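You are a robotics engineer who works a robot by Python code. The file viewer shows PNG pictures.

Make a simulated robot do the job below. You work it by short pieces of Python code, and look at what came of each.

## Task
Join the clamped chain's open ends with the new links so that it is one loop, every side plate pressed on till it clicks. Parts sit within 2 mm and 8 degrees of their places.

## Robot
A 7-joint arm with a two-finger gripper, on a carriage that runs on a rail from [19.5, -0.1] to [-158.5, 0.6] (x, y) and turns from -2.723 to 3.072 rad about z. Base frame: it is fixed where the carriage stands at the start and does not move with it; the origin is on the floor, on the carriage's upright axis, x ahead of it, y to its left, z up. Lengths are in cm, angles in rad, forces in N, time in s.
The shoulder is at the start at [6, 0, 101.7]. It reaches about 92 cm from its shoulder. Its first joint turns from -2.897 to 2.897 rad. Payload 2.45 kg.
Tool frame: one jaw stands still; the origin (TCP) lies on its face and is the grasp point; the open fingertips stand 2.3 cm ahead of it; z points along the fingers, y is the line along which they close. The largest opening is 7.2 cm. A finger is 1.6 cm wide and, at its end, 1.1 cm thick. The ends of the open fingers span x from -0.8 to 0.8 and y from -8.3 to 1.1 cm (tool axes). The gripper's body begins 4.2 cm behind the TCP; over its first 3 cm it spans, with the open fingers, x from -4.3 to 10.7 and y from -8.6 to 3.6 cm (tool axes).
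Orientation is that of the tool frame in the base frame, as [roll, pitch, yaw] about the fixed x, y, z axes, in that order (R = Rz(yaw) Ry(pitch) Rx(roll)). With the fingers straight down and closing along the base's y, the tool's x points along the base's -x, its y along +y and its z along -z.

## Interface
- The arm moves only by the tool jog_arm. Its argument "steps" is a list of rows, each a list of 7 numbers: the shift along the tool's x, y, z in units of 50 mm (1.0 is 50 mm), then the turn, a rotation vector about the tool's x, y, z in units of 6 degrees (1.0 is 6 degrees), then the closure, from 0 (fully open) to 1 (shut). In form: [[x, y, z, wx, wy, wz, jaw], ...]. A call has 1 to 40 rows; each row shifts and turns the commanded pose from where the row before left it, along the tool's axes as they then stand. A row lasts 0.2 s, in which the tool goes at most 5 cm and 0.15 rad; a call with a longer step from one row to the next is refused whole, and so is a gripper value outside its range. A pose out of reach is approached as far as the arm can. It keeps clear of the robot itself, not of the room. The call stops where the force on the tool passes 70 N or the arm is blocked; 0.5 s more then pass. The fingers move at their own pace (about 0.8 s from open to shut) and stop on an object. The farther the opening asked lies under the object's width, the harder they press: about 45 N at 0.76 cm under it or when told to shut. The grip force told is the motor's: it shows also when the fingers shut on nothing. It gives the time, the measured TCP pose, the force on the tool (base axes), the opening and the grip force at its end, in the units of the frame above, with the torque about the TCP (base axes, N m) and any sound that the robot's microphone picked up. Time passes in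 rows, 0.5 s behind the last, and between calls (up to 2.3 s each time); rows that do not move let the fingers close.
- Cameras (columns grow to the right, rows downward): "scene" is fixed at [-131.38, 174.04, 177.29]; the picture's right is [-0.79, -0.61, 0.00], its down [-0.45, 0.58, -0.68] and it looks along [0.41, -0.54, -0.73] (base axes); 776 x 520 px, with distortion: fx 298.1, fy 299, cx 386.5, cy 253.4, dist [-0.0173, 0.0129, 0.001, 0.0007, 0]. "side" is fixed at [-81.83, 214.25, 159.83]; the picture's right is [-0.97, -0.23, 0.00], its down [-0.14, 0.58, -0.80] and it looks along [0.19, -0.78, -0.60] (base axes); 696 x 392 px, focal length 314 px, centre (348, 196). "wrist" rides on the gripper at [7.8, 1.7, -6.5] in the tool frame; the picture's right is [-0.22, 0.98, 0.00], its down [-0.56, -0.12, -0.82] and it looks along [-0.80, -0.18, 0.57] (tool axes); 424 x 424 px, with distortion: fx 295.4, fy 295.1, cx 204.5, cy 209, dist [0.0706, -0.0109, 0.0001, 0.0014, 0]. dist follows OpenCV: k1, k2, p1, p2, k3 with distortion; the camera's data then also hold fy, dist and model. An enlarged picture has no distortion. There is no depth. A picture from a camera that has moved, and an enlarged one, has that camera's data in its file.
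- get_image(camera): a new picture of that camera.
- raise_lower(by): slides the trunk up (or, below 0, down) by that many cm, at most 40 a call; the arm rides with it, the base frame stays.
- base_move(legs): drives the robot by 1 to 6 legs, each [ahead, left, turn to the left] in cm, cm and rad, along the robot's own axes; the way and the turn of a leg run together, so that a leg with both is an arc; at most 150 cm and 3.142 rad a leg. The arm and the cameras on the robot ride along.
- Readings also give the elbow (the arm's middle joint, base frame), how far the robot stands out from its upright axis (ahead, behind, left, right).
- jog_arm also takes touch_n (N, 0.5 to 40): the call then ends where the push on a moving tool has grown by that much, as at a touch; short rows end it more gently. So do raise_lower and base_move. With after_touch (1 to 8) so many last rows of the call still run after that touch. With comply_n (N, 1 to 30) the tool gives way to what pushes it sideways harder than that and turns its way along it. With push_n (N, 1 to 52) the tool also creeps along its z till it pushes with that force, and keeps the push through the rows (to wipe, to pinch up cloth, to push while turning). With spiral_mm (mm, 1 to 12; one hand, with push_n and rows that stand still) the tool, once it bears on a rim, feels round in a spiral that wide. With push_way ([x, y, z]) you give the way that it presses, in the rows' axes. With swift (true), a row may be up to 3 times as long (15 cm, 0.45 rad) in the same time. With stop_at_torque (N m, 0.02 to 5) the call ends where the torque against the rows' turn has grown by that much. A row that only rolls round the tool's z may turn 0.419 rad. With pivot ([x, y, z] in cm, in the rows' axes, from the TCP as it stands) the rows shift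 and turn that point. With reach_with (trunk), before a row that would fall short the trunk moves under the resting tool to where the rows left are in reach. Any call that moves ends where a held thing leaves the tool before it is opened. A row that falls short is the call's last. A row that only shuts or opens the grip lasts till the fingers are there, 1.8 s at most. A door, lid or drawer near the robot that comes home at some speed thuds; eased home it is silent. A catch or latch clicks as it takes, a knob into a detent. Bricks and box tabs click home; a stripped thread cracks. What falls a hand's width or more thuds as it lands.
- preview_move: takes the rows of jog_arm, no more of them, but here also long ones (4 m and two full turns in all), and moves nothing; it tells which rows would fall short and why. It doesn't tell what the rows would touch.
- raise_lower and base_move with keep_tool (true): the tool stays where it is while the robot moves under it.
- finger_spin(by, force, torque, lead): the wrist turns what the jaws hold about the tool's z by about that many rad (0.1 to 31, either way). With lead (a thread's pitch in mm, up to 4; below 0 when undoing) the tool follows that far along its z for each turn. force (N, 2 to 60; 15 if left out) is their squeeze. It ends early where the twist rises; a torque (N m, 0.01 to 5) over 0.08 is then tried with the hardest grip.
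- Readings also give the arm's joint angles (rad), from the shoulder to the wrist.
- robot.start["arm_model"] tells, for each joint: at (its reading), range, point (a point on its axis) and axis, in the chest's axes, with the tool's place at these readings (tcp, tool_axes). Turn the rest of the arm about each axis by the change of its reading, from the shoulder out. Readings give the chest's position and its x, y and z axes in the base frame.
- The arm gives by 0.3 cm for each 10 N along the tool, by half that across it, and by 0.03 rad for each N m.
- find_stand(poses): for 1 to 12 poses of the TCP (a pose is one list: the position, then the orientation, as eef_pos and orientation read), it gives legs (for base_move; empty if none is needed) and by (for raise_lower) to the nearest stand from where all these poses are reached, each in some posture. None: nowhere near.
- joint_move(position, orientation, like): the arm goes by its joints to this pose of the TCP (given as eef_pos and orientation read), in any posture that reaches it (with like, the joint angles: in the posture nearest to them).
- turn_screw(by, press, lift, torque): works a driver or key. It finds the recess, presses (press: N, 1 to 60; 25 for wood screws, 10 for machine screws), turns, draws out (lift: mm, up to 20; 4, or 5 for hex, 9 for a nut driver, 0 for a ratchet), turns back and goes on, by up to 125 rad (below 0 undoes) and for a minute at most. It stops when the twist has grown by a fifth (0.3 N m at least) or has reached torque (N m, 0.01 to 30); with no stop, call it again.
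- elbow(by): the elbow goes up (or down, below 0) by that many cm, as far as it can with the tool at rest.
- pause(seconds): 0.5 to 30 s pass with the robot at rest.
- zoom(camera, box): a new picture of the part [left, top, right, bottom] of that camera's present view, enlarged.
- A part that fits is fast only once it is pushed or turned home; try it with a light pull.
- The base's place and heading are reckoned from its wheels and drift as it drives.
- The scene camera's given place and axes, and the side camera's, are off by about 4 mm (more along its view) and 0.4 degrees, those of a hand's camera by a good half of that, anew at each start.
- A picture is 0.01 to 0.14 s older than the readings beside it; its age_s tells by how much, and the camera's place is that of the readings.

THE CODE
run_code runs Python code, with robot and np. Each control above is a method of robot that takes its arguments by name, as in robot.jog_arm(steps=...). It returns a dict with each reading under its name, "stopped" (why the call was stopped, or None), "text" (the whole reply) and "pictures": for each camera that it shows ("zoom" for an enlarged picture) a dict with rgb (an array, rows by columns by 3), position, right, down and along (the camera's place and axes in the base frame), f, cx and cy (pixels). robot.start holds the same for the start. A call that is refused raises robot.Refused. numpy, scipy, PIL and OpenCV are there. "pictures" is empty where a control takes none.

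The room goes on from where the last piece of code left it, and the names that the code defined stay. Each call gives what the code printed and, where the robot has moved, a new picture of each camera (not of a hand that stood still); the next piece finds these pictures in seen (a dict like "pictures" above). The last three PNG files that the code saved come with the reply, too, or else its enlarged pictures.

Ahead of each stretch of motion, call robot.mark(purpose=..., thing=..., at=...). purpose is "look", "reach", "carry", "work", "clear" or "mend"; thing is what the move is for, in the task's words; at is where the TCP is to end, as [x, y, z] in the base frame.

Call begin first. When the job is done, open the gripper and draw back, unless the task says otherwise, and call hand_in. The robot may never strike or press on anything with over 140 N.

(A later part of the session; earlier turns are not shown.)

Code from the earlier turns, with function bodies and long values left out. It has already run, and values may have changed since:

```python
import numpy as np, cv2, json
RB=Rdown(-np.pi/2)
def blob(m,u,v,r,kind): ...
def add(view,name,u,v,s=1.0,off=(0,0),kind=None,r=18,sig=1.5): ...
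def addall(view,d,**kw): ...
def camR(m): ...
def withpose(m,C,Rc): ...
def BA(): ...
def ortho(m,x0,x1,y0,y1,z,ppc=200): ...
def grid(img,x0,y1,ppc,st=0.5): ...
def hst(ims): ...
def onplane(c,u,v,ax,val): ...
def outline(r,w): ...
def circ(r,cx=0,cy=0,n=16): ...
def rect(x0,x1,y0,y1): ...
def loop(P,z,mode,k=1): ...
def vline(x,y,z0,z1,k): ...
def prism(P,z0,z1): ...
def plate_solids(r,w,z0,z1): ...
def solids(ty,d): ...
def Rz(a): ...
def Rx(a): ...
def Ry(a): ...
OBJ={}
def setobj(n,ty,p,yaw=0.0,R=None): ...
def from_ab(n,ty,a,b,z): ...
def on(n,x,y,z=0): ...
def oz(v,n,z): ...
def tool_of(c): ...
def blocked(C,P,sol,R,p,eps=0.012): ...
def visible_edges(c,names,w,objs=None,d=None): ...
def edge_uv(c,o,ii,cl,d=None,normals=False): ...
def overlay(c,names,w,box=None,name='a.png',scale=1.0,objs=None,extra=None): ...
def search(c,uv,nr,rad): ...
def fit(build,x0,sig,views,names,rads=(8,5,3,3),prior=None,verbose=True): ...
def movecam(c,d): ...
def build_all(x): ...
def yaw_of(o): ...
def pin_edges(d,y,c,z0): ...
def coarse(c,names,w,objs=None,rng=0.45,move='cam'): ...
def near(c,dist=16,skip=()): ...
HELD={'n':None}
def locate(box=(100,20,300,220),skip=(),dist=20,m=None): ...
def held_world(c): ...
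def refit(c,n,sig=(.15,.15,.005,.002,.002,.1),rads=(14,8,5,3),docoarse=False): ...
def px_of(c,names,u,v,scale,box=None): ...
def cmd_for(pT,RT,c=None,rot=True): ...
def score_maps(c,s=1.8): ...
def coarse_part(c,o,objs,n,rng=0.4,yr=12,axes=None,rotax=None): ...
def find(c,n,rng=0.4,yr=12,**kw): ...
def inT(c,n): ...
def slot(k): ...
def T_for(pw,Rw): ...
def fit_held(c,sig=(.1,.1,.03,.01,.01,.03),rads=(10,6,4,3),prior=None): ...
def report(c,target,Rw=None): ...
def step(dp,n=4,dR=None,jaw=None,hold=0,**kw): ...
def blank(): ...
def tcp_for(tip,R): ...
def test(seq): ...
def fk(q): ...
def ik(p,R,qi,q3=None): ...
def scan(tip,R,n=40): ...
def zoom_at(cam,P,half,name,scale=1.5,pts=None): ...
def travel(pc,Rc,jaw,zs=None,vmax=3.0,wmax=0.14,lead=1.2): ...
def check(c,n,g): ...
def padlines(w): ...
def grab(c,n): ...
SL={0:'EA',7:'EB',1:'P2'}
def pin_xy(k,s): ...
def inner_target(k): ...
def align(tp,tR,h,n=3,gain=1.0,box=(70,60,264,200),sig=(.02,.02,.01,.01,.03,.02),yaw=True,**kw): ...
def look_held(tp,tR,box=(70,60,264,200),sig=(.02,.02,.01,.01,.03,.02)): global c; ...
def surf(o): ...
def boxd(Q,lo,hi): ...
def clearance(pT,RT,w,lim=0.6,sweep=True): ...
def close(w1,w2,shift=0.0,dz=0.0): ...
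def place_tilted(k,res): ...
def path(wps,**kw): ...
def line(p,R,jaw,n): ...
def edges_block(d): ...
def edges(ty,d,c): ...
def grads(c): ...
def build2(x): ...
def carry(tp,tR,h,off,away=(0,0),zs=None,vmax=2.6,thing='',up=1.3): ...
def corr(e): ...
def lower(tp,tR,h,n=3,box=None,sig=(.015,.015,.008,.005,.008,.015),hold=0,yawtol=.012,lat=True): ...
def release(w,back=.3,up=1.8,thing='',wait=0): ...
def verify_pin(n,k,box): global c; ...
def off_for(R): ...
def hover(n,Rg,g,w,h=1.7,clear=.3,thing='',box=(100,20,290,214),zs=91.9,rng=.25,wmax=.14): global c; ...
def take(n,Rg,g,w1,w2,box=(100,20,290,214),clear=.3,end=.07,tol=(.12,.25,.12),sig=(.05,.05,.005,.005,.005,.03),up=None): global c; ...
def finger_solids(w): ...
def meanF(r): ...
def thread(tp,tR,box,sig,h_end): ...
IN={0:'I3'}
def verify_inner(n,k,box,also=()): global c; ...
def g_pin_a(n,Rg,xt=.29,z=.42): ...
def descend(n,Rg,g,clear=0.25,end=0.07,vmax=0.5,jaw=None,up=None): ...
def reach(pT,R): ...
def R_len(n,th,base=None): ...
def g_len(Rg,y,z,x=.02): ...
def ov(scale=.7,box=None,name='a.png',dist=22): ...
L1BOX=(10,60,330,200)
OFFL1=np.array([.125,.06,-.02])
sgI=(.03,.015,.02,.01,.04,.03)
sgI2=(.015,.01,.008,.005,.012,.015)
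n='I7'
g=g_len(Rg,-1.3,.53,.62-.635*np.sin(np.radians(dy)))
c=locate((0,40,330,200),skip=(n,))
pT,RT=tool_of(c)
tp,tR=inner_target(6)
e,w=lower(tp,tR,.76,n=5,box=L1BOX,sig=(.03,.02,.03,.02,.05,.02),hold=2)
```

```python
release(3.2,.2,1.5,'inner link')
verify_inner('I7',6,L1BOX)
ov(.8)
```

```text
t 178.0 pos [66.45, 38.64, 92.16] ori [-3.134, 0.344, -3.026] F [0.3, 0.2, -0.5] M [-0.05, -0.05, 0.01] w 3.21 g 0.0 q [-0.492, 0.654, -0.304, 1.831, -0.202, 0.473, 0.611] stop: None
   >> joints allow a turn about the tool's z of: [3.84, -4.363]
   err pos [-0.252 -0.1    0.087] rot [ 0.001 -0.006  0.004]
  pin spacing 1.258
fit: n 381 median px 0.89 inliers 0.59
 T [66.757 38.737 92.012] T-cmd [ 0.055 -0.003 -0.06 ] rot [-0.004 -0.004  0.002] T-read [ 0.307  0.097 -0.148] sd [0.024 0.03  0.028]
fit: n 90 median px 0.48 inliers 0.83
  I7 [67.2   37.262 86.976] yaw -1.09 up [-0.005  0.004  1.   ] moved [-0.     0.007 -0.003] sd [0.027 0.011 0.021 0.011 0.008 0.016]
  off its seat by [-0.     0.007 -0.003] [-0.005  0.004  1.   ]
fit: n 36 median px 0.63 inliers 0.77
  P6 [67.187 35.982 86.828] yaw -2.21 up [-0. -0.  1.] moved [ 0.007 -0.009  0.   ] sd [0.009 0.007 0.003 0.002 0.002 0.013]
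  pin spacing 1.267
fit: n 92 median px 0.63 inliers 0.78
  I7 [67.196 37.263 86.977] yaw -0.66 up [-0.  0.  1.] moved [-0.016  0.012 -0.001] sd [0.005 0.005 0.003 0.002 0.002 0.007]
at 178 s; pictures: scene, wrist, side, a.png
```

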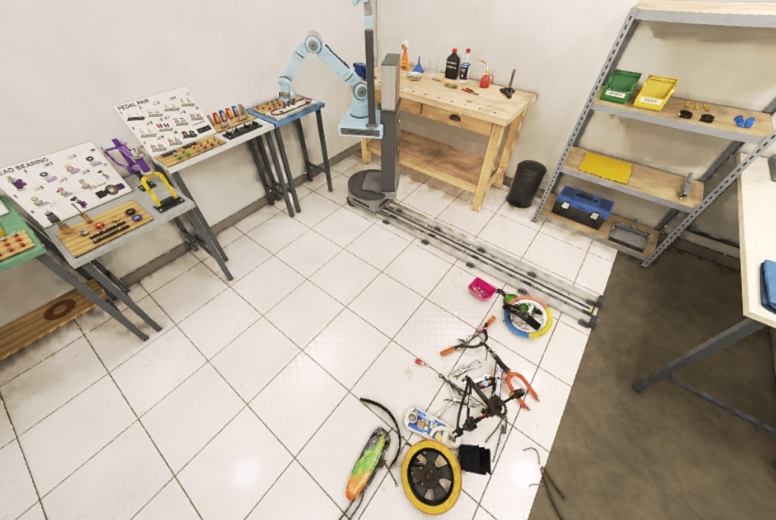

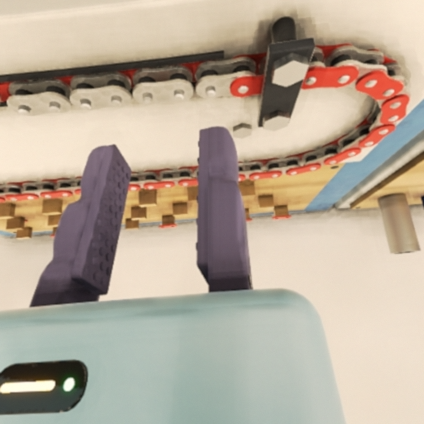

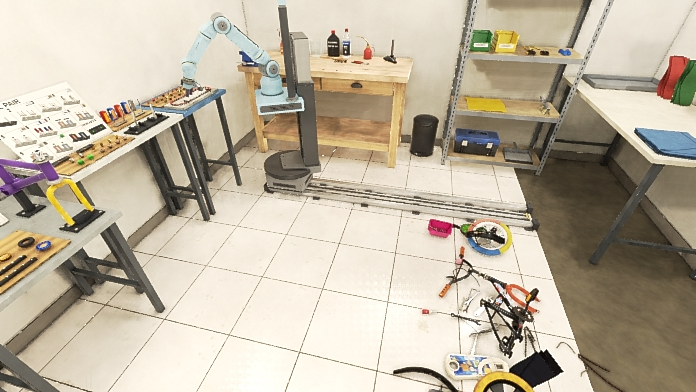

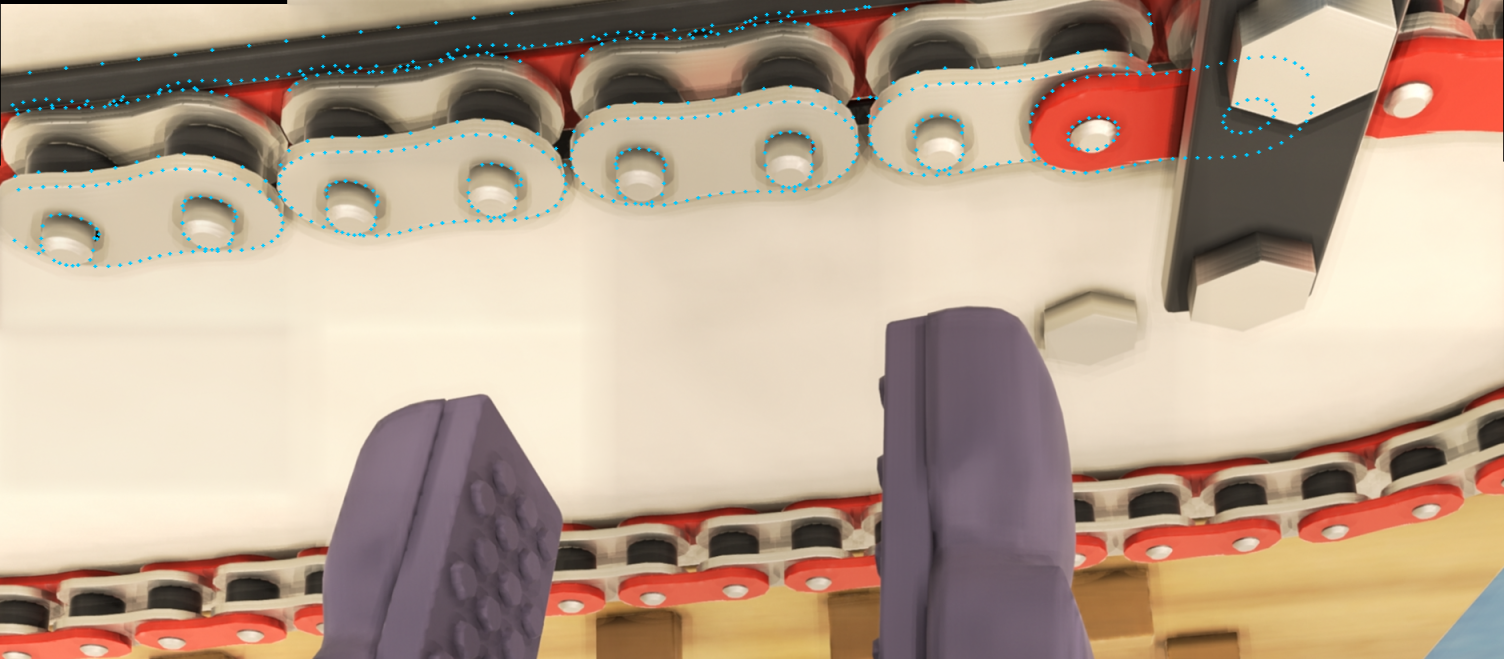

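```python
n='I2';Rg=R_len(n,2);g=g_len(Rg,-1.3,.52,.12)
hover(n,Rg,g,3.2,h=1.7,clear=.33,thing='inner link',box=(0,40,360,215))
ov(.7);check(c,n,g)
```

```text
clearance [('I2', 'fix', 0.35), ('I2', 'mov', 0.41)]
t 180.9 pos [90.15, 21.45, 90.34] ori [-3.14, 0.037, 3.047] F [-0.1, 0.4, -0.7] M [-0.01, -0.01, -0.01] w 3.21 g 0.0 q [0.168, 1.031, -0.126, 1.0, -0.248, 1.274, -0.038] stop: None
   >> joints allow a turn about the tool's z of: [4.189, -3.316]
   err pos [0.027 0.143 0.067] rot [-0.002 -0.002  0.007]
fit: n 418 median px 0.89 inliers 0.68
 T [90.325 21.38  90.3  ] T-cmd [0.202 0.073 0.028] rot [-0.005  0.002  0.008] T-read [ 0.175 -0.07  -0.04 ] sd [0.016 0.015 0.016]
fit: n 111 median px 0.44 inliers 0.98
  I2 [90.124 19.735 85.819] yaw -5.63 up [0. 0. 1.] moved [-0.007  0.003  0.   ] sd [0.005 0.004 0.005 0.002 0.002 0.006]
  total move [ 0.003 -0.007  0.   ]
  in tool [ 0.193 -1.632  4.487] minus grip [ 0.055 -0.332  1.767]
at 181 s; pictures: scene, wrist, side, a.png
```

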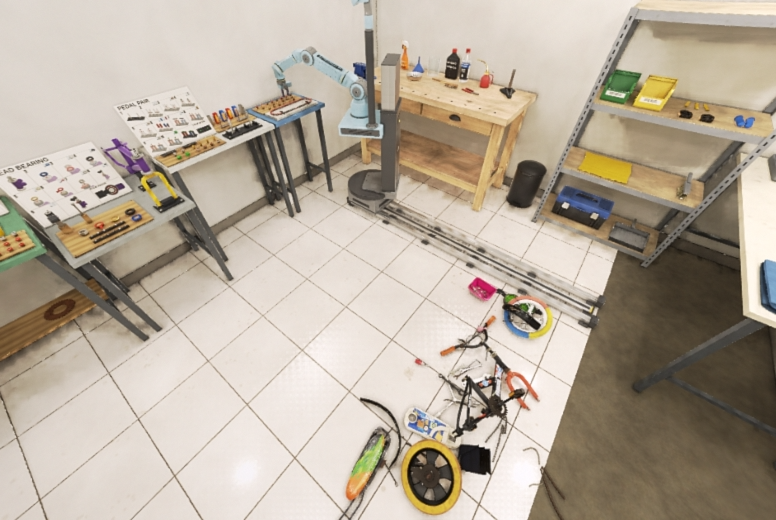

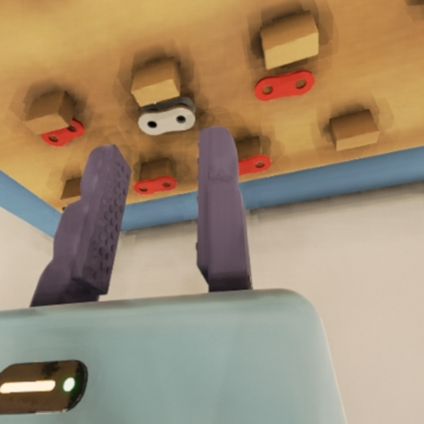

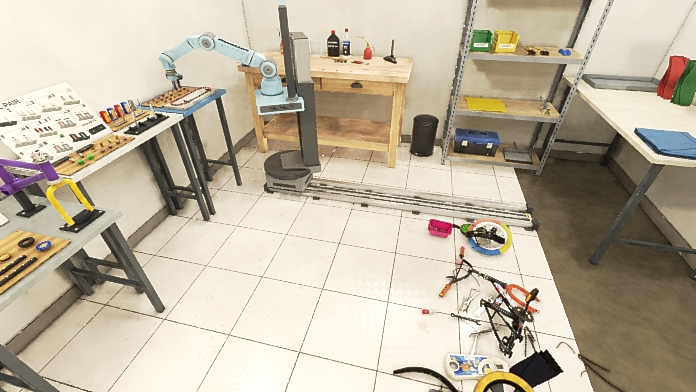

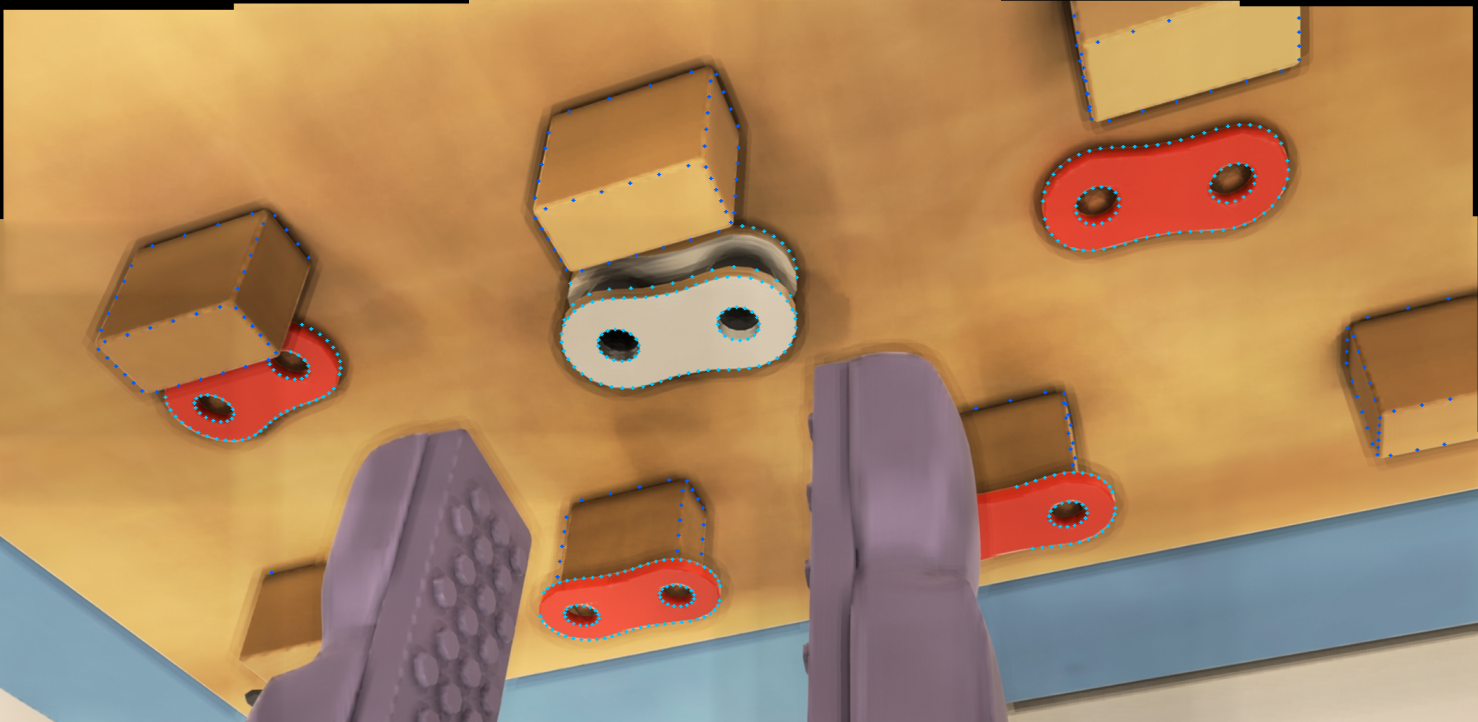

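```python
for m_ in('S1','S4','S2','S3'): refit(c,m_,sig=(.05,.05,.003,.002,.002,.04),rads=(6,4,3))
take(n,Rg,g,2.8,2.0,box=(0,40,360,215),clear=.3,end=.07,tol=(.25,.25,.1))
tp,tR=inner_target(3)
carry(tp,tR,1.06+.65,OFFL1+[-.02,-.04,-.05],away=(.1,0),thing='inner link')
e,w=look_held(tp,tR,L1BOX,sgI);ov(.8)
```

```text
fit: n 64 median px 0.34 inliers 0.89
  S1 [89.804 14.595 85.819] yaw 12.43 up [0. 0. 1.] moved [ 0.011 -0.014  0.   ] sd [0.005 0.006 0.003 0.002 0.002 0.007]
fit: n 85 median px 0.39 inliers 0.9
  S4 [90.499 24.619 85.819] yaw -7.09 up [-0. -0.  1.] moved [ 0.001 -0.002  0.   ] sd [0.004 0.004 0.003 0.002 0.002 0.006]
fit: n 85 median px 0.74 inliers 0.77
  S2 [93.151 17.782 87.22 ] yaw 0.27 up [ 0. -0.  1.] moved [-0.009 -0.002 -0.   ] sd [0.007 0.007 0.003 0.002 0.002 0.01 ]
fit: n 42 median px 0.77 inliers 0.81
  S3 [93.154 22.476 87.22 ] yaw -0.86 up [ 0. -0.  1.] moved [-0.013 -0.009 -0.   ] sd [0.018 0.007 0.003 0.002 0.002 0.03 ]
t 182.9 pos [90.01, 21.05, 88.46] ori [3.141, 0.039, 3.046] F [-0.5, -0.7, 0.2] M [-0.01, -0.01, -0.01] w 3.21 g 0.0 q [0.171, 1.049, -0.12, 1.021, -0.232, 1.225, -0.024] stop: None
   >> joints allow a turn about the tool's z of: [4.189, -3.316]
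   err pos [-0.097  0.002 -0.054] rot [ 0.    -0.004  0.006]
fit: n 367 median px 0.79 inliers 0.72
 T [90.24  21.178 88.46 ] T-cmd [ 0.133  0.13  -0.054] rot [-0.004  0.003  0.008] T-read [ 0.23   0.128 -0.   ] sd [0.011 0.011 0.012]
fit: n 101 median px 0.56 inliers 0.97
  I2 [90.127 19.727 85.819] yaw -5.63 up [0. 0. 1.] moved [0.013 0.002 0.   ] sd [0.006 0.005 0.005 0.002 0.002 0.006]
  total move [ 0.003 -0.008  0.   ]
  in tool [ 0.063 -1.443  2.647] minus grip [-0.075 -0.143 -0.073]
t 184.1 pos [90.01, 21.05, 88.46] ori [3.141, 0.039, 3.046] F [0.6, -0.2, 0.3] M [0.0, 0.0, -0.02] w 2.31 g 17.0 q [0.171, 1.049, -0.12, 1.021, -0.232, 1.225, -0.024] stop: None
   >> mean force: [-0.05, -0.27, 0.02]
   >> joints allow a turn about the tool's z of: [4.189, -3.316]
   err pos [-0.097  0.002 -0.054] rot [ 0.    -0.004  0.006]
fit: n 363 median px 0.71 inliers 0.76
 T [90.245 21.177 88.463] T-cmd [ 0.137  0.129 -0.051] rot [-0.004  0.003  0.008] T-read [0.235 0.127 0.003] sd [0.011 0.011 0.012]
fit: n 88 median px 0.54 inliers 0.93
  I2 [90.141 19.842 85.819] yaw -5.86 up [0.001 0.    1.   ] moved [ 0.003 -0.008  0.   ] sd [0.007 0.006 0.005 0.005 0.004 0.007]
  in tool [ 0.063 -1.327  2.65 ] minus grip [-0.076 -0.027 -0.07 ]
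  pin spacing 1.335
t 187.2 pos [66.94, 30.95, 91.43] ori [-3.139, 0.036, 3.141] F [0.1, -0.2, -0.4] M [0.0, 0.02, 0.0] w 2.31 g 16.7 q [-0.159, 0.628, -0.091, 1.831, -0.148, 0.761, 0.351] stop: None
   >> joints allow a turn about the tool's z of: [4.712, -4.014]
   err pos [-0.071  0.016  0.027] rot [ 0.002 -0.003 -0.001]
fit: n 769 median px 0.73 inliers 0.74
 T [67.142 30.956 91.357] T-cmd [ 0.131  0.023 -0.046] rot [-0.003 -0.001 -0.   ] T-read [ 0.202  0.006 -0.073] sd [0.022 0.018 0.019]
fit: n 91 median px 0.69 inliers 0.81
  held [ 0.065 -1.317  2.652] d [0.002 0.009 0.002 0.003 0.002 0.001] sd [0.014 0.008 0.015 0.007 0.009 0.008]
  PART-TARGET [0.026 0.003 1.737] rot deg [-0.357  0.038 -0.108]
at 187 s; pictures: scene, wrist, side, a.png
```

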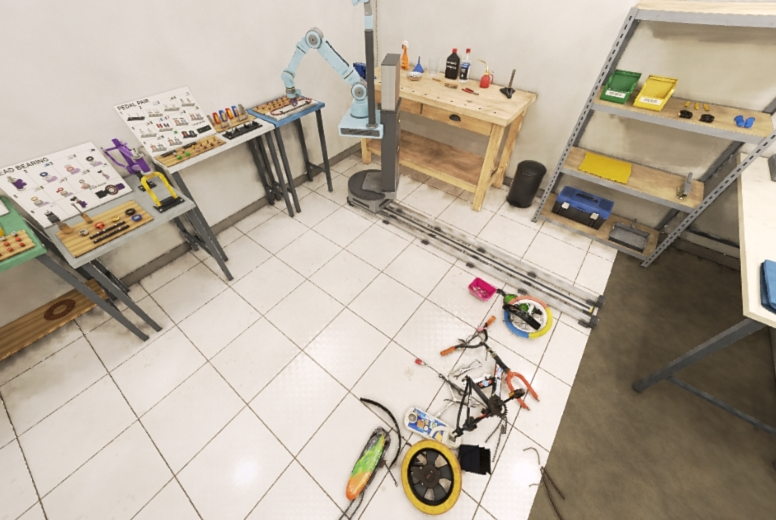

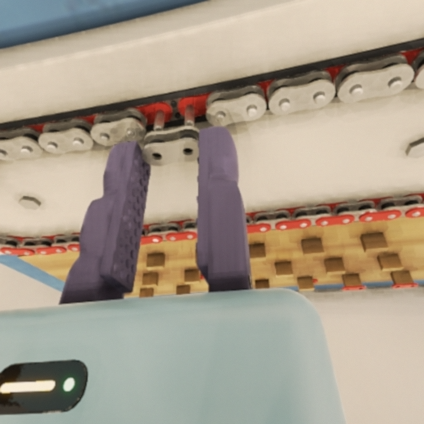

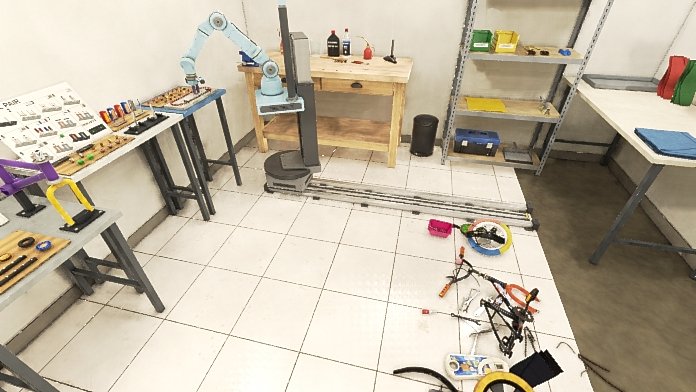

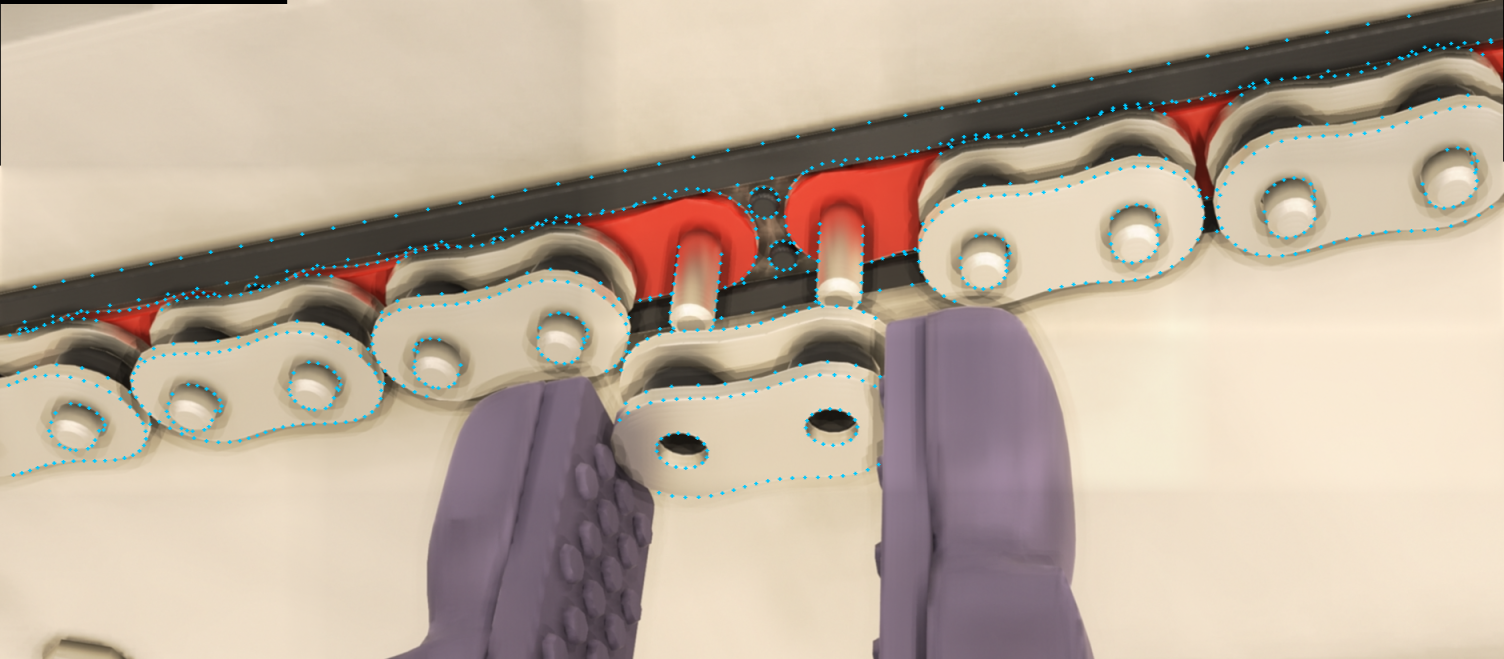

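```python
for m_ in('P3','P5'): refit(c,m_,sig=(.03,.03,.003,.002,.002,.03),rads=(6,4,3))
tp,tR=inner_target(3)
e,w=lower(tp,tR,1.06+.13,n=3,box=L1BOX,sig=sgI2);blank()
```

```text
fit: n 58 median px 0.42 inliers 0.83
  P3 [67.16  28.31  86.828] yaw 1.2 up [-0.001 -0.     1.   ] moved [ 0.008 -0.003  0.   ] sd [0.006 0.005 0.003 0.002 0.002 0.009]
fit: n 57 median px 0.43 inliers 0.82
  P5 [67.156 30.919 86.828] yaw -0.41 up [-0.     0.001  1.   ] moved [0.003 0.001 0.   ] sd [0.006 0.004 0.003 0.002 0.002 0.011]
  pin spacing 1.339
  PART-TARGET [0.017 0.004 1.737] rot deg [-0.357  0.037 -0.398]
t 188.0 pos [66.98, 30.95, 90.92] ori [-3.139, 0.036, 3.141] F [0.4, 0.8, 0.0] M [-0.01, -0.01, 0.0] w 2.31 g 17.1 q [-0.159, 0.639, -0.089, 1.834, -0.143, 0.747, 0.354] stop: None
   >> joints allow a turn about the tool's z of: [4.712, -4.014]
   err pos [-0.023  0.018  0.064] rot [ 0.002 -0.003 -0.001]
fit: n 668 median px 0.83 inliers 0.74
 T [67.132 30.99  90.781] T-cmd [ 0.129  0.058 -0.075] rot [-0.004 -0.003 -0.   ] T-read [ 0.152  0.04  -0.139] sd [0.022 0.02  0.02 ]
fit: n 100 median px 0.63 inliers 0.86
  held [ 0.066 -1.316  2.651] d [ 0.001  0.002 -0.     0.     0.     0.001] sd [0.008 0.005 0.007 0.004 0.007 0.006]
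  PART-TARGET [0.012 0.038 1.162] rot deg [-0.396 -0.055 -0.448]
at 188 s; pictures: scene, wrist, side, a.png
```

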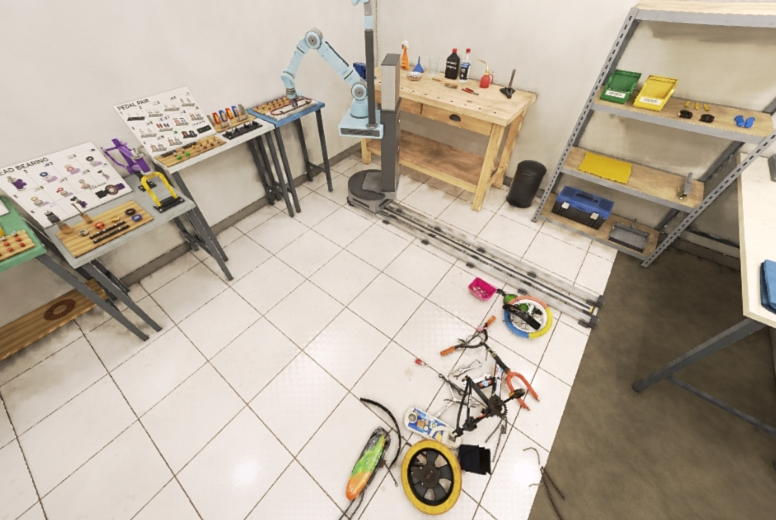

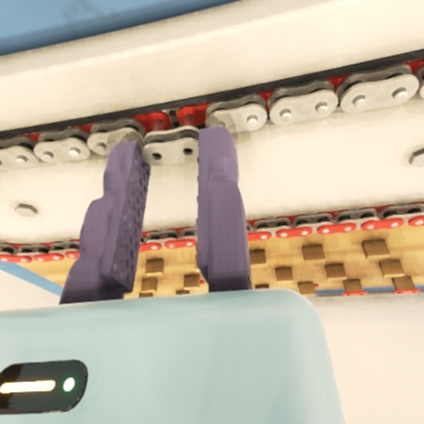

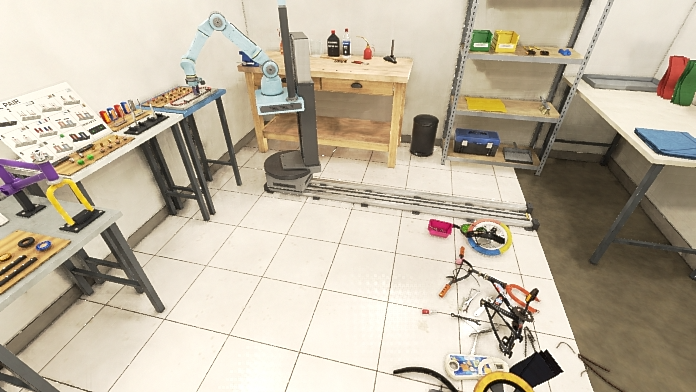

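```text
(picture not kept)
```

```python
e,w=lower(tp,tR,.80,n=5,box=L1BOX,sig=(.03,.02,.03,.02,.05,.02),hold=2)
ov(1.0,(500,500,1500,1200))
```

```text
PART-TARGET [0.012 0.038 1.162] rot deg [-0.396 -0.055 -0.448]
t 189.5 pos [66.88, 30.97, 90.44] ori [-3.139, 0.036, 3.141] F [-0.4, 1.1, 0.0] M [-0.01, -0.02, -0.01] w 2.31 g 16.3 q [-0.155, 0.642, -0.089, 1.838, -0.14, 0.737, 0.354] stop: None
   >> mean force: [0.05, 0.39, -0.26]
   >> joints allow a turn about the tool's z of: [4.712, -4.014]
   err pos [-0.118  0.055 -0.054] rot [ 0.002 -0.003 -0.001]
fit: n 564 median px 0.86 inliers 0.66
 T [67.091 30.906 90.519] T-cmd [ 0.093 -0.009  0.025] rot [-0.003 -0.     0.   ] T-read [ 0.211 -0.064  0.079] sd [0.024 0.024 0.022]
fit: n 98 median px 0.6 inliers 0.89
  held [ 0.069 -1.313  2.648] d [ 0.004  0.003 -0.004 -0.     0.    -0.   ] sd [0.016 0.01  0.018 0.009 0.008 0.009]
  PART-TARGET [-0.04  -0.04   0.902] rot deg [-0.309  0.122 -0.423]
at 190 s; pictures: scene, wrist, side, a.png
```

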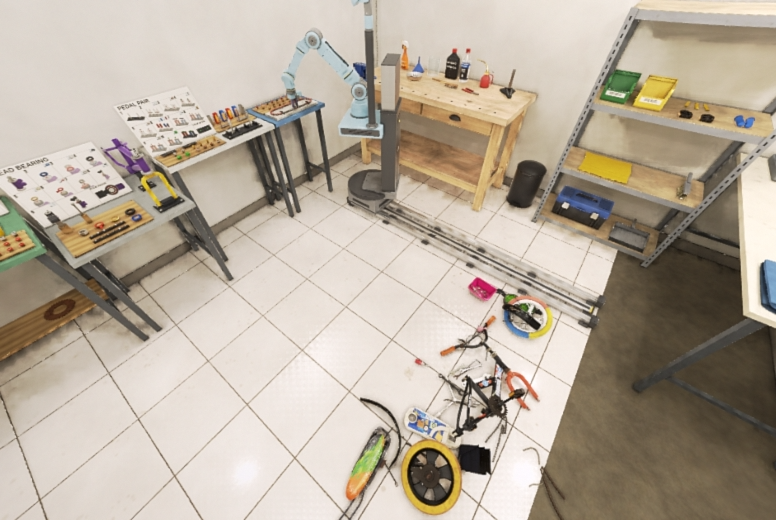

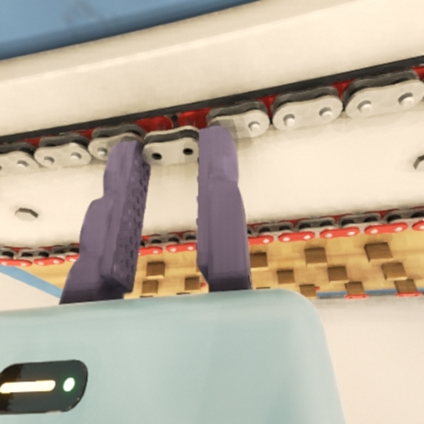

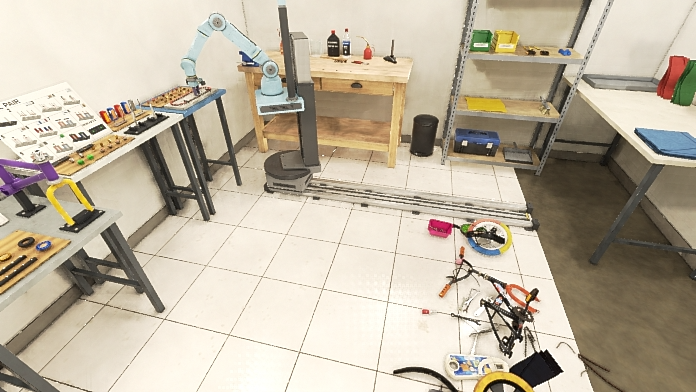

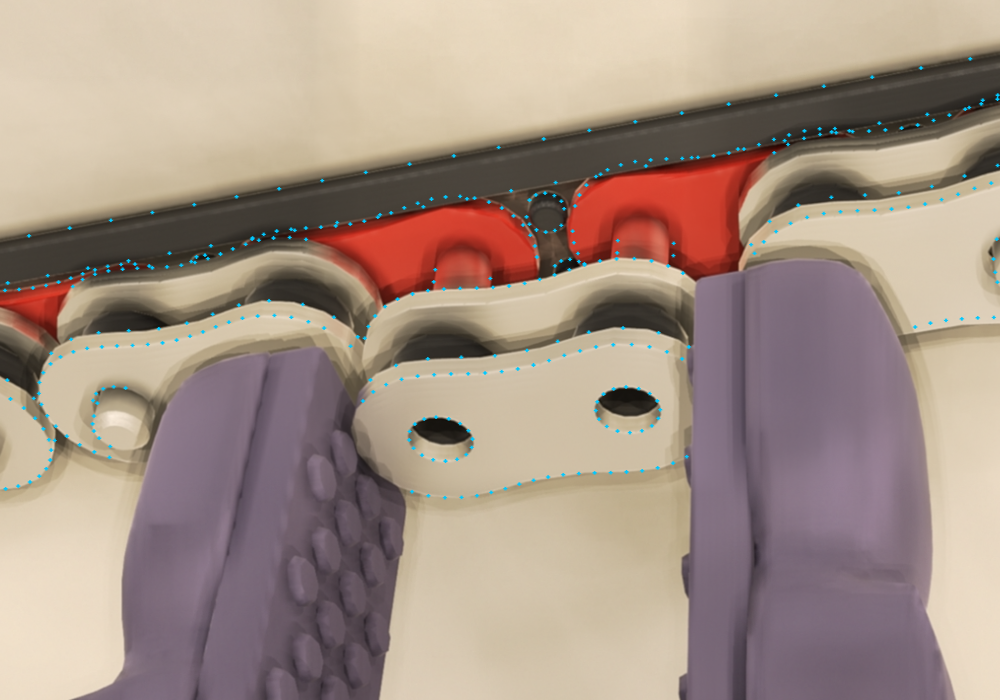

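```python
r=step([0,0,-.13],n=2,hold=1)
assert r['wrist_force'][2]<3
release(3.2,.2,1.5,'inner link')
verify_inner('I2',3,(0,60,400,200))
ov(.7)
```

```text
t 190.2 pos [66.94, 30.83, 90.57] ori [-3.139, 0.036, 3.141] F [-0.5, 0.0, 0.1] M [0.01, 0.0, 0.01] w 2.31 g 16.8 q [-0.155, 0.644, -0.089, 1.84, -0.14, 0.735, 0.356] stop: None
   >> joints allow a turn about the tool's z of: [4.712, -4.014]
   err pos [-0.058 -0.085  0.206] rot [ 0.002 -0.003 -0.001]
t 192.0 pos [66.97, 30.99, 91.78] ori [-3.138, 0.039, -3.141] F [0.2, 0.5, 0.0] M [0.0, -0.02, 0.01] w 3.22 g 0.2 q [-0.162, 0.621, -0.093, 1.827, -0.154, 0.775, 0.349] stop: None
   >> joints allow a turn about the tool's z of: [4.712, -4.014]
   err pos [-0.028 -0.125 -0.083] rot [ 0.001 -0.006  0.   ]
  pin spacing 1.339
fit: n 734 median px 0.81 inliers 0.67
 T [67.062 31.135 91.862] T-cmd [ 0.064  0.02  -0.001] rot [-0.004 -0.003 -0.   ] T-read [0.092 0.145 0.082] sd [0.024 0.02  0.02 ]
fit: n 102 median px 0.52 inliers 0.9
  I2 [67.143 29.625 86.985] yaw -0.22 up [-0.005  0.006  1.   ] moved [-0.006  0.011  0.007] sd [0.023 0.014 0.029 0.01  0.008 0.01 ]
  off its seat by [-0.006  0.011  0.007] [-0.005  0.006  1.   ]
fit: n 39 median px 0.58 inliers 0.79
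  P3 [67.171 28.345 86.828] yaw 0.95 up [-0.001 -0.     1.   ] moved [ 0.011  0.034 -0.   ] sd [0.007 0.007 0.003 0.002 0.002 0.011]
fit: n 37 median px 0.42 inliers 0.76
  P5 [67.156 30.896 86.829] yaw -0.96 up [-0.  0.  1.] moved [-0.    -0.023  0.   ] sd [0.006 0.006 0.003 0.002 0.002 0.011]
  pin spacing 1.282
fit: n 106 median px 0.56 inliers 0.88
  I2 [67.145 29.626 86.978] yaw 0.18 up [-0.  0.  1.] moved [-0.008  0.006 -0.   ] sd [0.004 0.005 0.003 0.002 0.002 0.006]
at 192 s; pictures: scene, wrist, side, a.png
```

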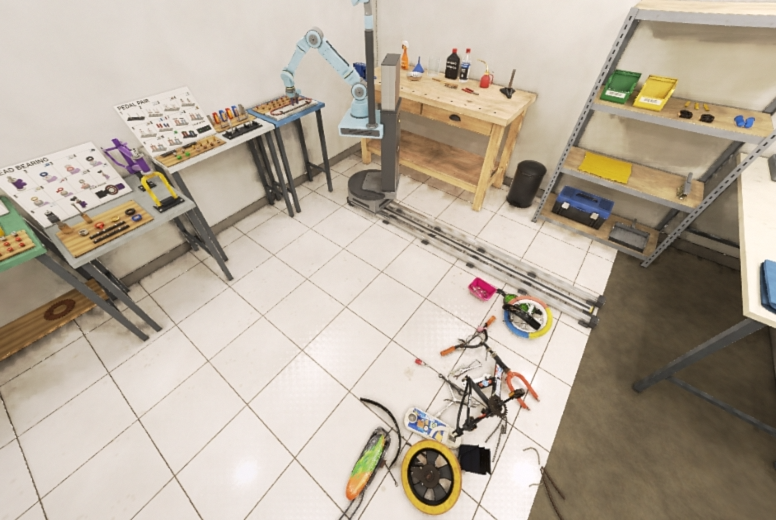

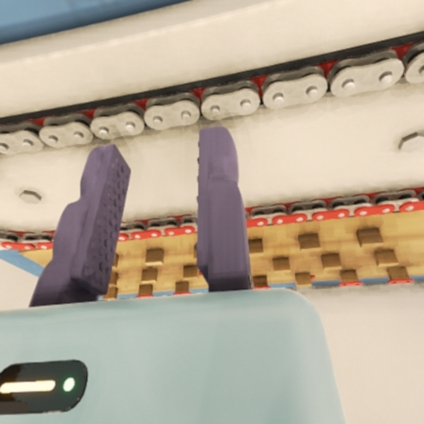

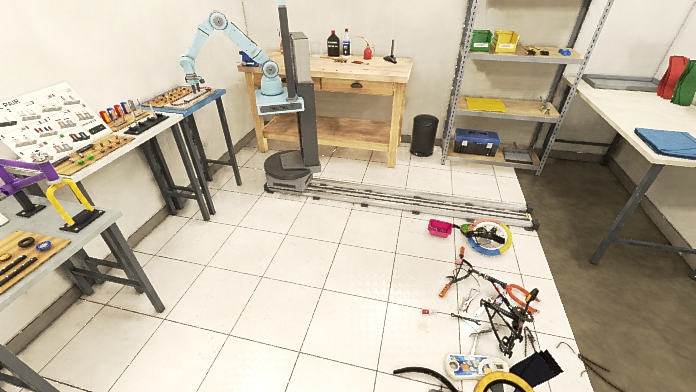

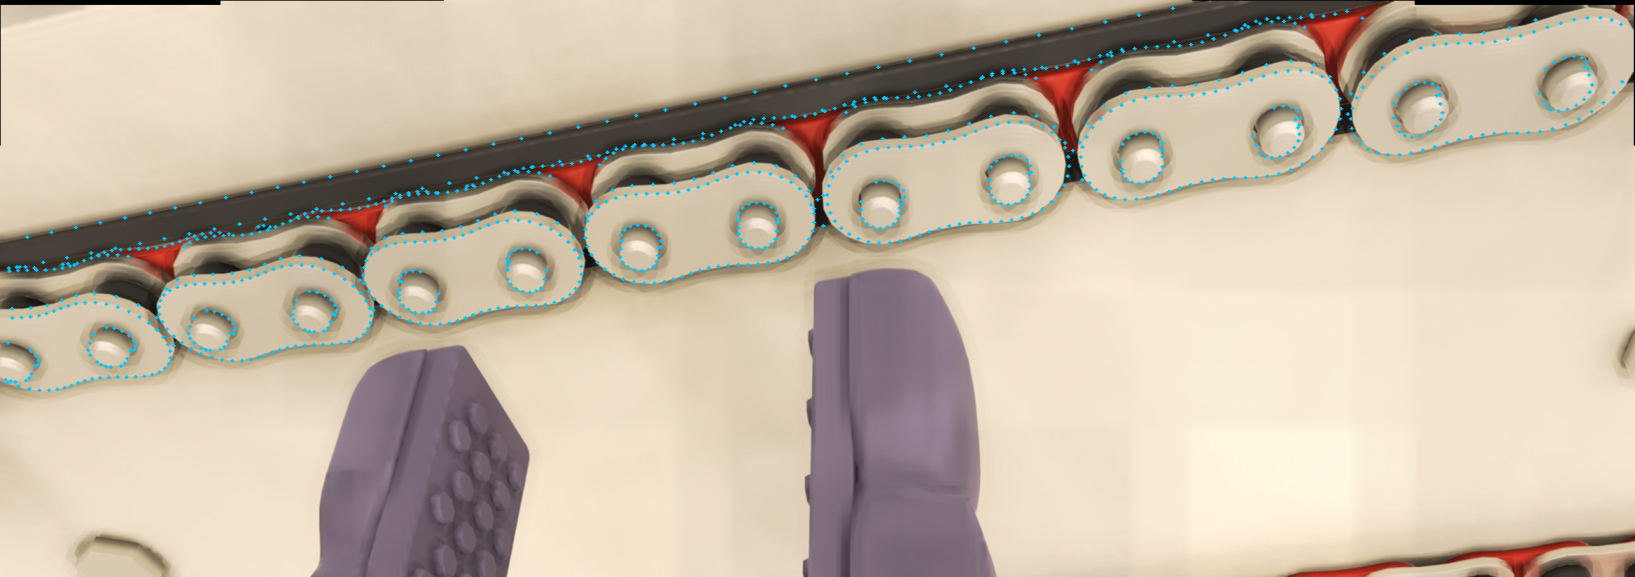

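```python
for k in range(1,7): refit(c,SL[k],sig=(.02,.02,.002,.002,.002,.02),rads=(5,4,3))
for k in range(0,7): refit(c,IN[k],sig=(.02,.02,.002,.002,.002,.02),rads=(5,4,3))
FZC=2.225
n='S2';Rg=Rz(yaw_of(OBJ[n]))@RB;gS=np.array([.02,-.6,FZC+.015]);g=gS
print(reach(OBJ[n]['p']-Rg@g,Rg))
hover(n,Rg,g,1.8,h=1.4,clear=.33,thing='side plate',box=(70,0,330,214))
ov(.7);check(c,n,g)
```

```text
fit: n 38 median px 0.6 inliers 0.83
  P2 [67.187 23.269 86.828] yaw -0.86 up [ 0. -0.  1.] moved [-0.008  0.019 -0.   ] sd [0.006 0.009 0.002 0.002 0.002 0.009]
fit: n 40 median px 0.39 inliers 0.93
  P1 [67.199 25.809 86.828] yaw -0.27 up [0. 0. 1.] moved [-0.004 -0.002  0.   ] sd [0.006 0.007 0.002 0.002 0.002 0.008]
fit: n 38 median px 0.58 inliers 0.79
  P3 [67.17  28.347 86.828] yaw 1.04 up [-0.001 -0.     1.   ] moved [-0.001  0.002 -0.   ] sd [0.006 0.007 0.002 0.002 0.002 0.01 ]
fit: n 37 median px 0.45 inliers 0.78
  P5 [67.155 30.895 86.829] yaw -1.08 up [-0.  0.  1.] moved [-0.    -0.001  0.   ] sd [0.006 0.006 0.002 0.002 0.002 0.01 ]
fit: n 37 median px 0.47 inliers 0.82
  P4 [67.169 33.461 86.828] yaw -1.05 up [-0. -0.  1.] moved [-0.002 -0.001 -0.   ] sd [0.006 0.005 0.002 0.002 0.002 0.01 ]
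fit: n 22 median px 1.38 inliers 0.35
  P6 [67.182 35.992 86.828] yaw -1.99 up [-0. -0.  1.] moved [-0.005  0.009 -0.   ] sd [0.008 0.009 0.002 0.002 0.002 0.013]
fit: n 70 median px 0.62 inliers 0.92
  I3 [67.175 22.004 86.969] yaw -1.46 up [-0.003 -0.001  1.   ] moved [-0.001 -0.001  0.   ] sd [0.005 0.008 0.002 0.002 0.002 0.008]
fit: n 99 median px 0.58 inliers 0.93
  I1 [67.205 24.544 86.978] yaw -0.54 up [-0.  0.  1.] moved [-0.007 -0.004  0.   ] sd [0.004 0.006 0.002 0.002 0.002 0.006]
fit: n 99 median px 0.53 inliers 0.86
  I4 [67.185 27.071 86.978] yaw 0.87 up [-0.  0.  1.] moved [0.004 0.007 0.   ] sd [0.004 0.005 0.002 0.002 0.002 0.006]
fit: n 106 median px 0.55 inliers 0.89
  I2 [67.144 29.627 86.978] yaw 0.08 up [-0.  0.  1.] moved [-0.001  0.001  0.   ] sd [0.004 0.005 0.002 0.002 0.002 0.006]
fit: n 99 median px 0.6 inliers 0.83
  I5 [67.159 32.17  86.978] yaw 0.18 up [-0. -0.  1.] moved [ 0.006 -0.037  0.   ] sd [0.004 0.005 0.002 0.002 0.002 0.006]
fit: n 99 median px 0.61 inliers 0.84
  I6 [67.16  34.734 86.978] yaw 0.04 up [-0.  0.  1.] moved [-0.003 -0.009  0.   ] sd [0.004 0.005 0.002 0.002 0.002 0.005]
fit: n 70 median px 0.61 inliers 0.85
  I7 [67.2   37.296 86.977] yaw -0.88 up [-0.  0.  1.] moved [0.004 0.033 0.   ] sd [0.004 0.006 0.002 0.002 0.002 0.007]
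69.85
clearance [('c2', 'fix', 0.49), ('S2', 'fix', 0.35), ('S2', 'mov', 0.41)]
t 195.2 pos [92.23, 17.89, 90.93] ori [3.14, 0.0, -1.561] F [0.2, -0.1, -0.1] M [-0.02, 0.01, 0.01] w 1.81 g 0.0 q [0.379, 1.098, 0.267, 0.853, -0.667, 1.442, -1.66] stop: None
   >> joints allow a turn about the tool's z of: [5.585, -1.396]
   err pos [ 0.069 -0.058  0.04 ] rot [-0.     0.002  0.005]
fit: n 243 median px 0.82 inliers 0.68
 T [92.296 17.767 90.827] T-cmd [ 0.134 -0.181 -0.063] rot [ 0.004 -0.005  0.006] T-read [ 0.066 -0.123 -0.103] sd [0.022 0.009 0.019]
fit: n 78 median px 1.03 inliers 0.65
  S2 [93.147 17.757 87.22 ] yaw -0.09 up [ 0. -0.  1.] moved [ 0.005  0.006 -0.   ] sd [0.004 0.006 0.005 0.002 0.002 0.007]
  total move [-0.005 -0.024 -0.   ]
  in tool [ 0.033 -0.833  3.611] minus grip [ 0.013 -0.233  1.371]
at 195 s; pictures: scene, wrist, side, a.png
```

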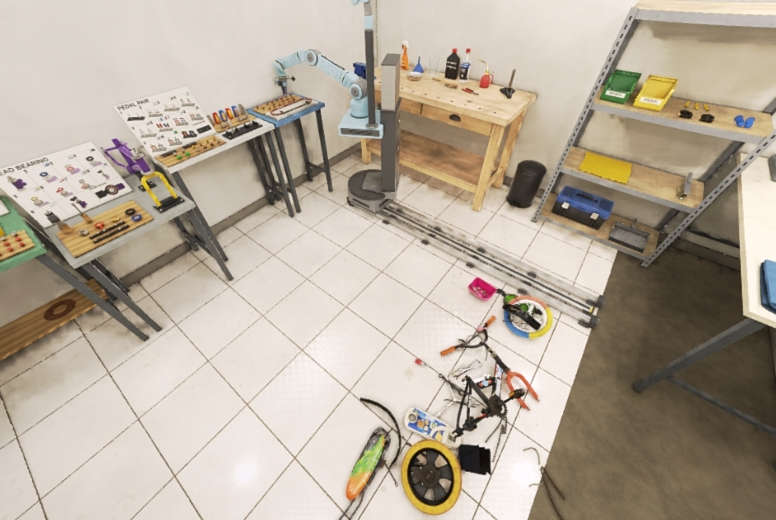

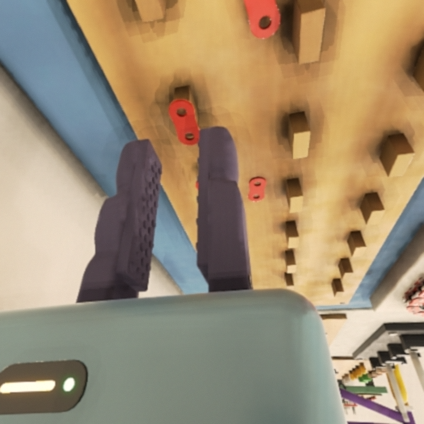

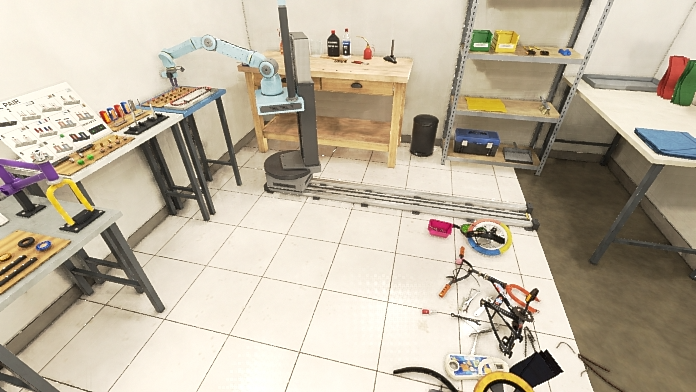

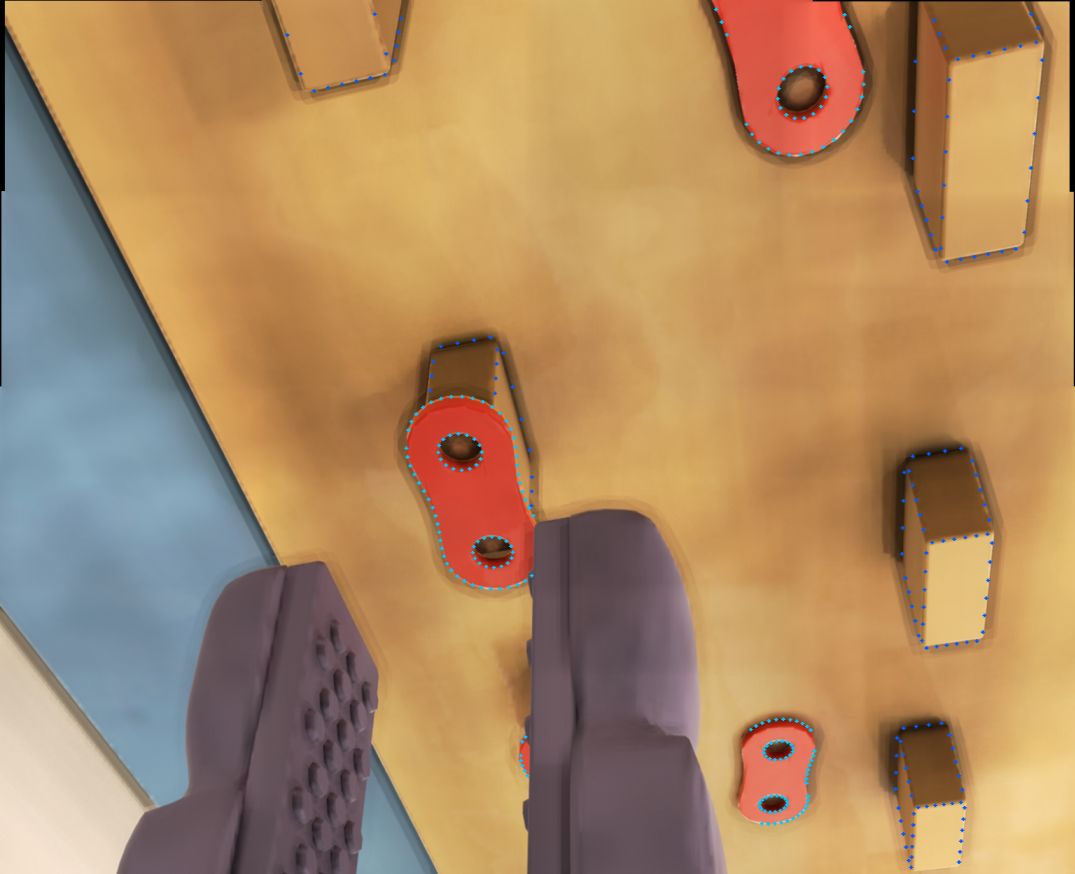

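```python
SBOX=(70,0,330,214)
descend(n,Rg,g,clear=.32,end=.08)
c=locate(SBOX,skip=(n,));find(c,n,rng=.1,yr=3);q,Rr=check(c,n,g)
ov(1.3,(750,550,1450,1150))
```

```text
t 196.8 pos [92.29, 17.98, 89.61] ori [-3.141, 0.0, -1.563] F [0.5, 0.4, -0.4] M [0.0, 0.0, 0.0] w 1.81 g 0.1 q [0.379, 1.114, 0.267, 0.857, -0.661, 1.414, -1.646] stop: None
   >> joints allow a turn about the tool's z of: [5.411, -1.396]
   err pos [-0.013  0.025  0.087] rot [ 0.    -0.001  0.003]
fit: n 194 median px 0.82 inliers 0.67
 T [92.381 17.795 89.576] T-cmd [ 0.078 -0.161  0.053] rot [ 0.    -0.006  0.006] T-read [ 0.091 -0.185 -0.034] sd [0.022 0.009 0.025]
fit: n 73 median px 1.18 inliers 0.63
  S2 [93.163 17.76  87.22 ] yaw 0.64 up [ 0. -0.  1.] moved [-0.004  0.003  0.   ] sd [0.004 0.007 0.005 0.002 0.002 0.007]
  total move [0.016 0.003 0.   ]
  in tool [ 0.044 -0.768  2.361] minus grip [ 0.024 -0.168  0.121]
at 197 s; pictures: scene, wrist, side, a.png
```

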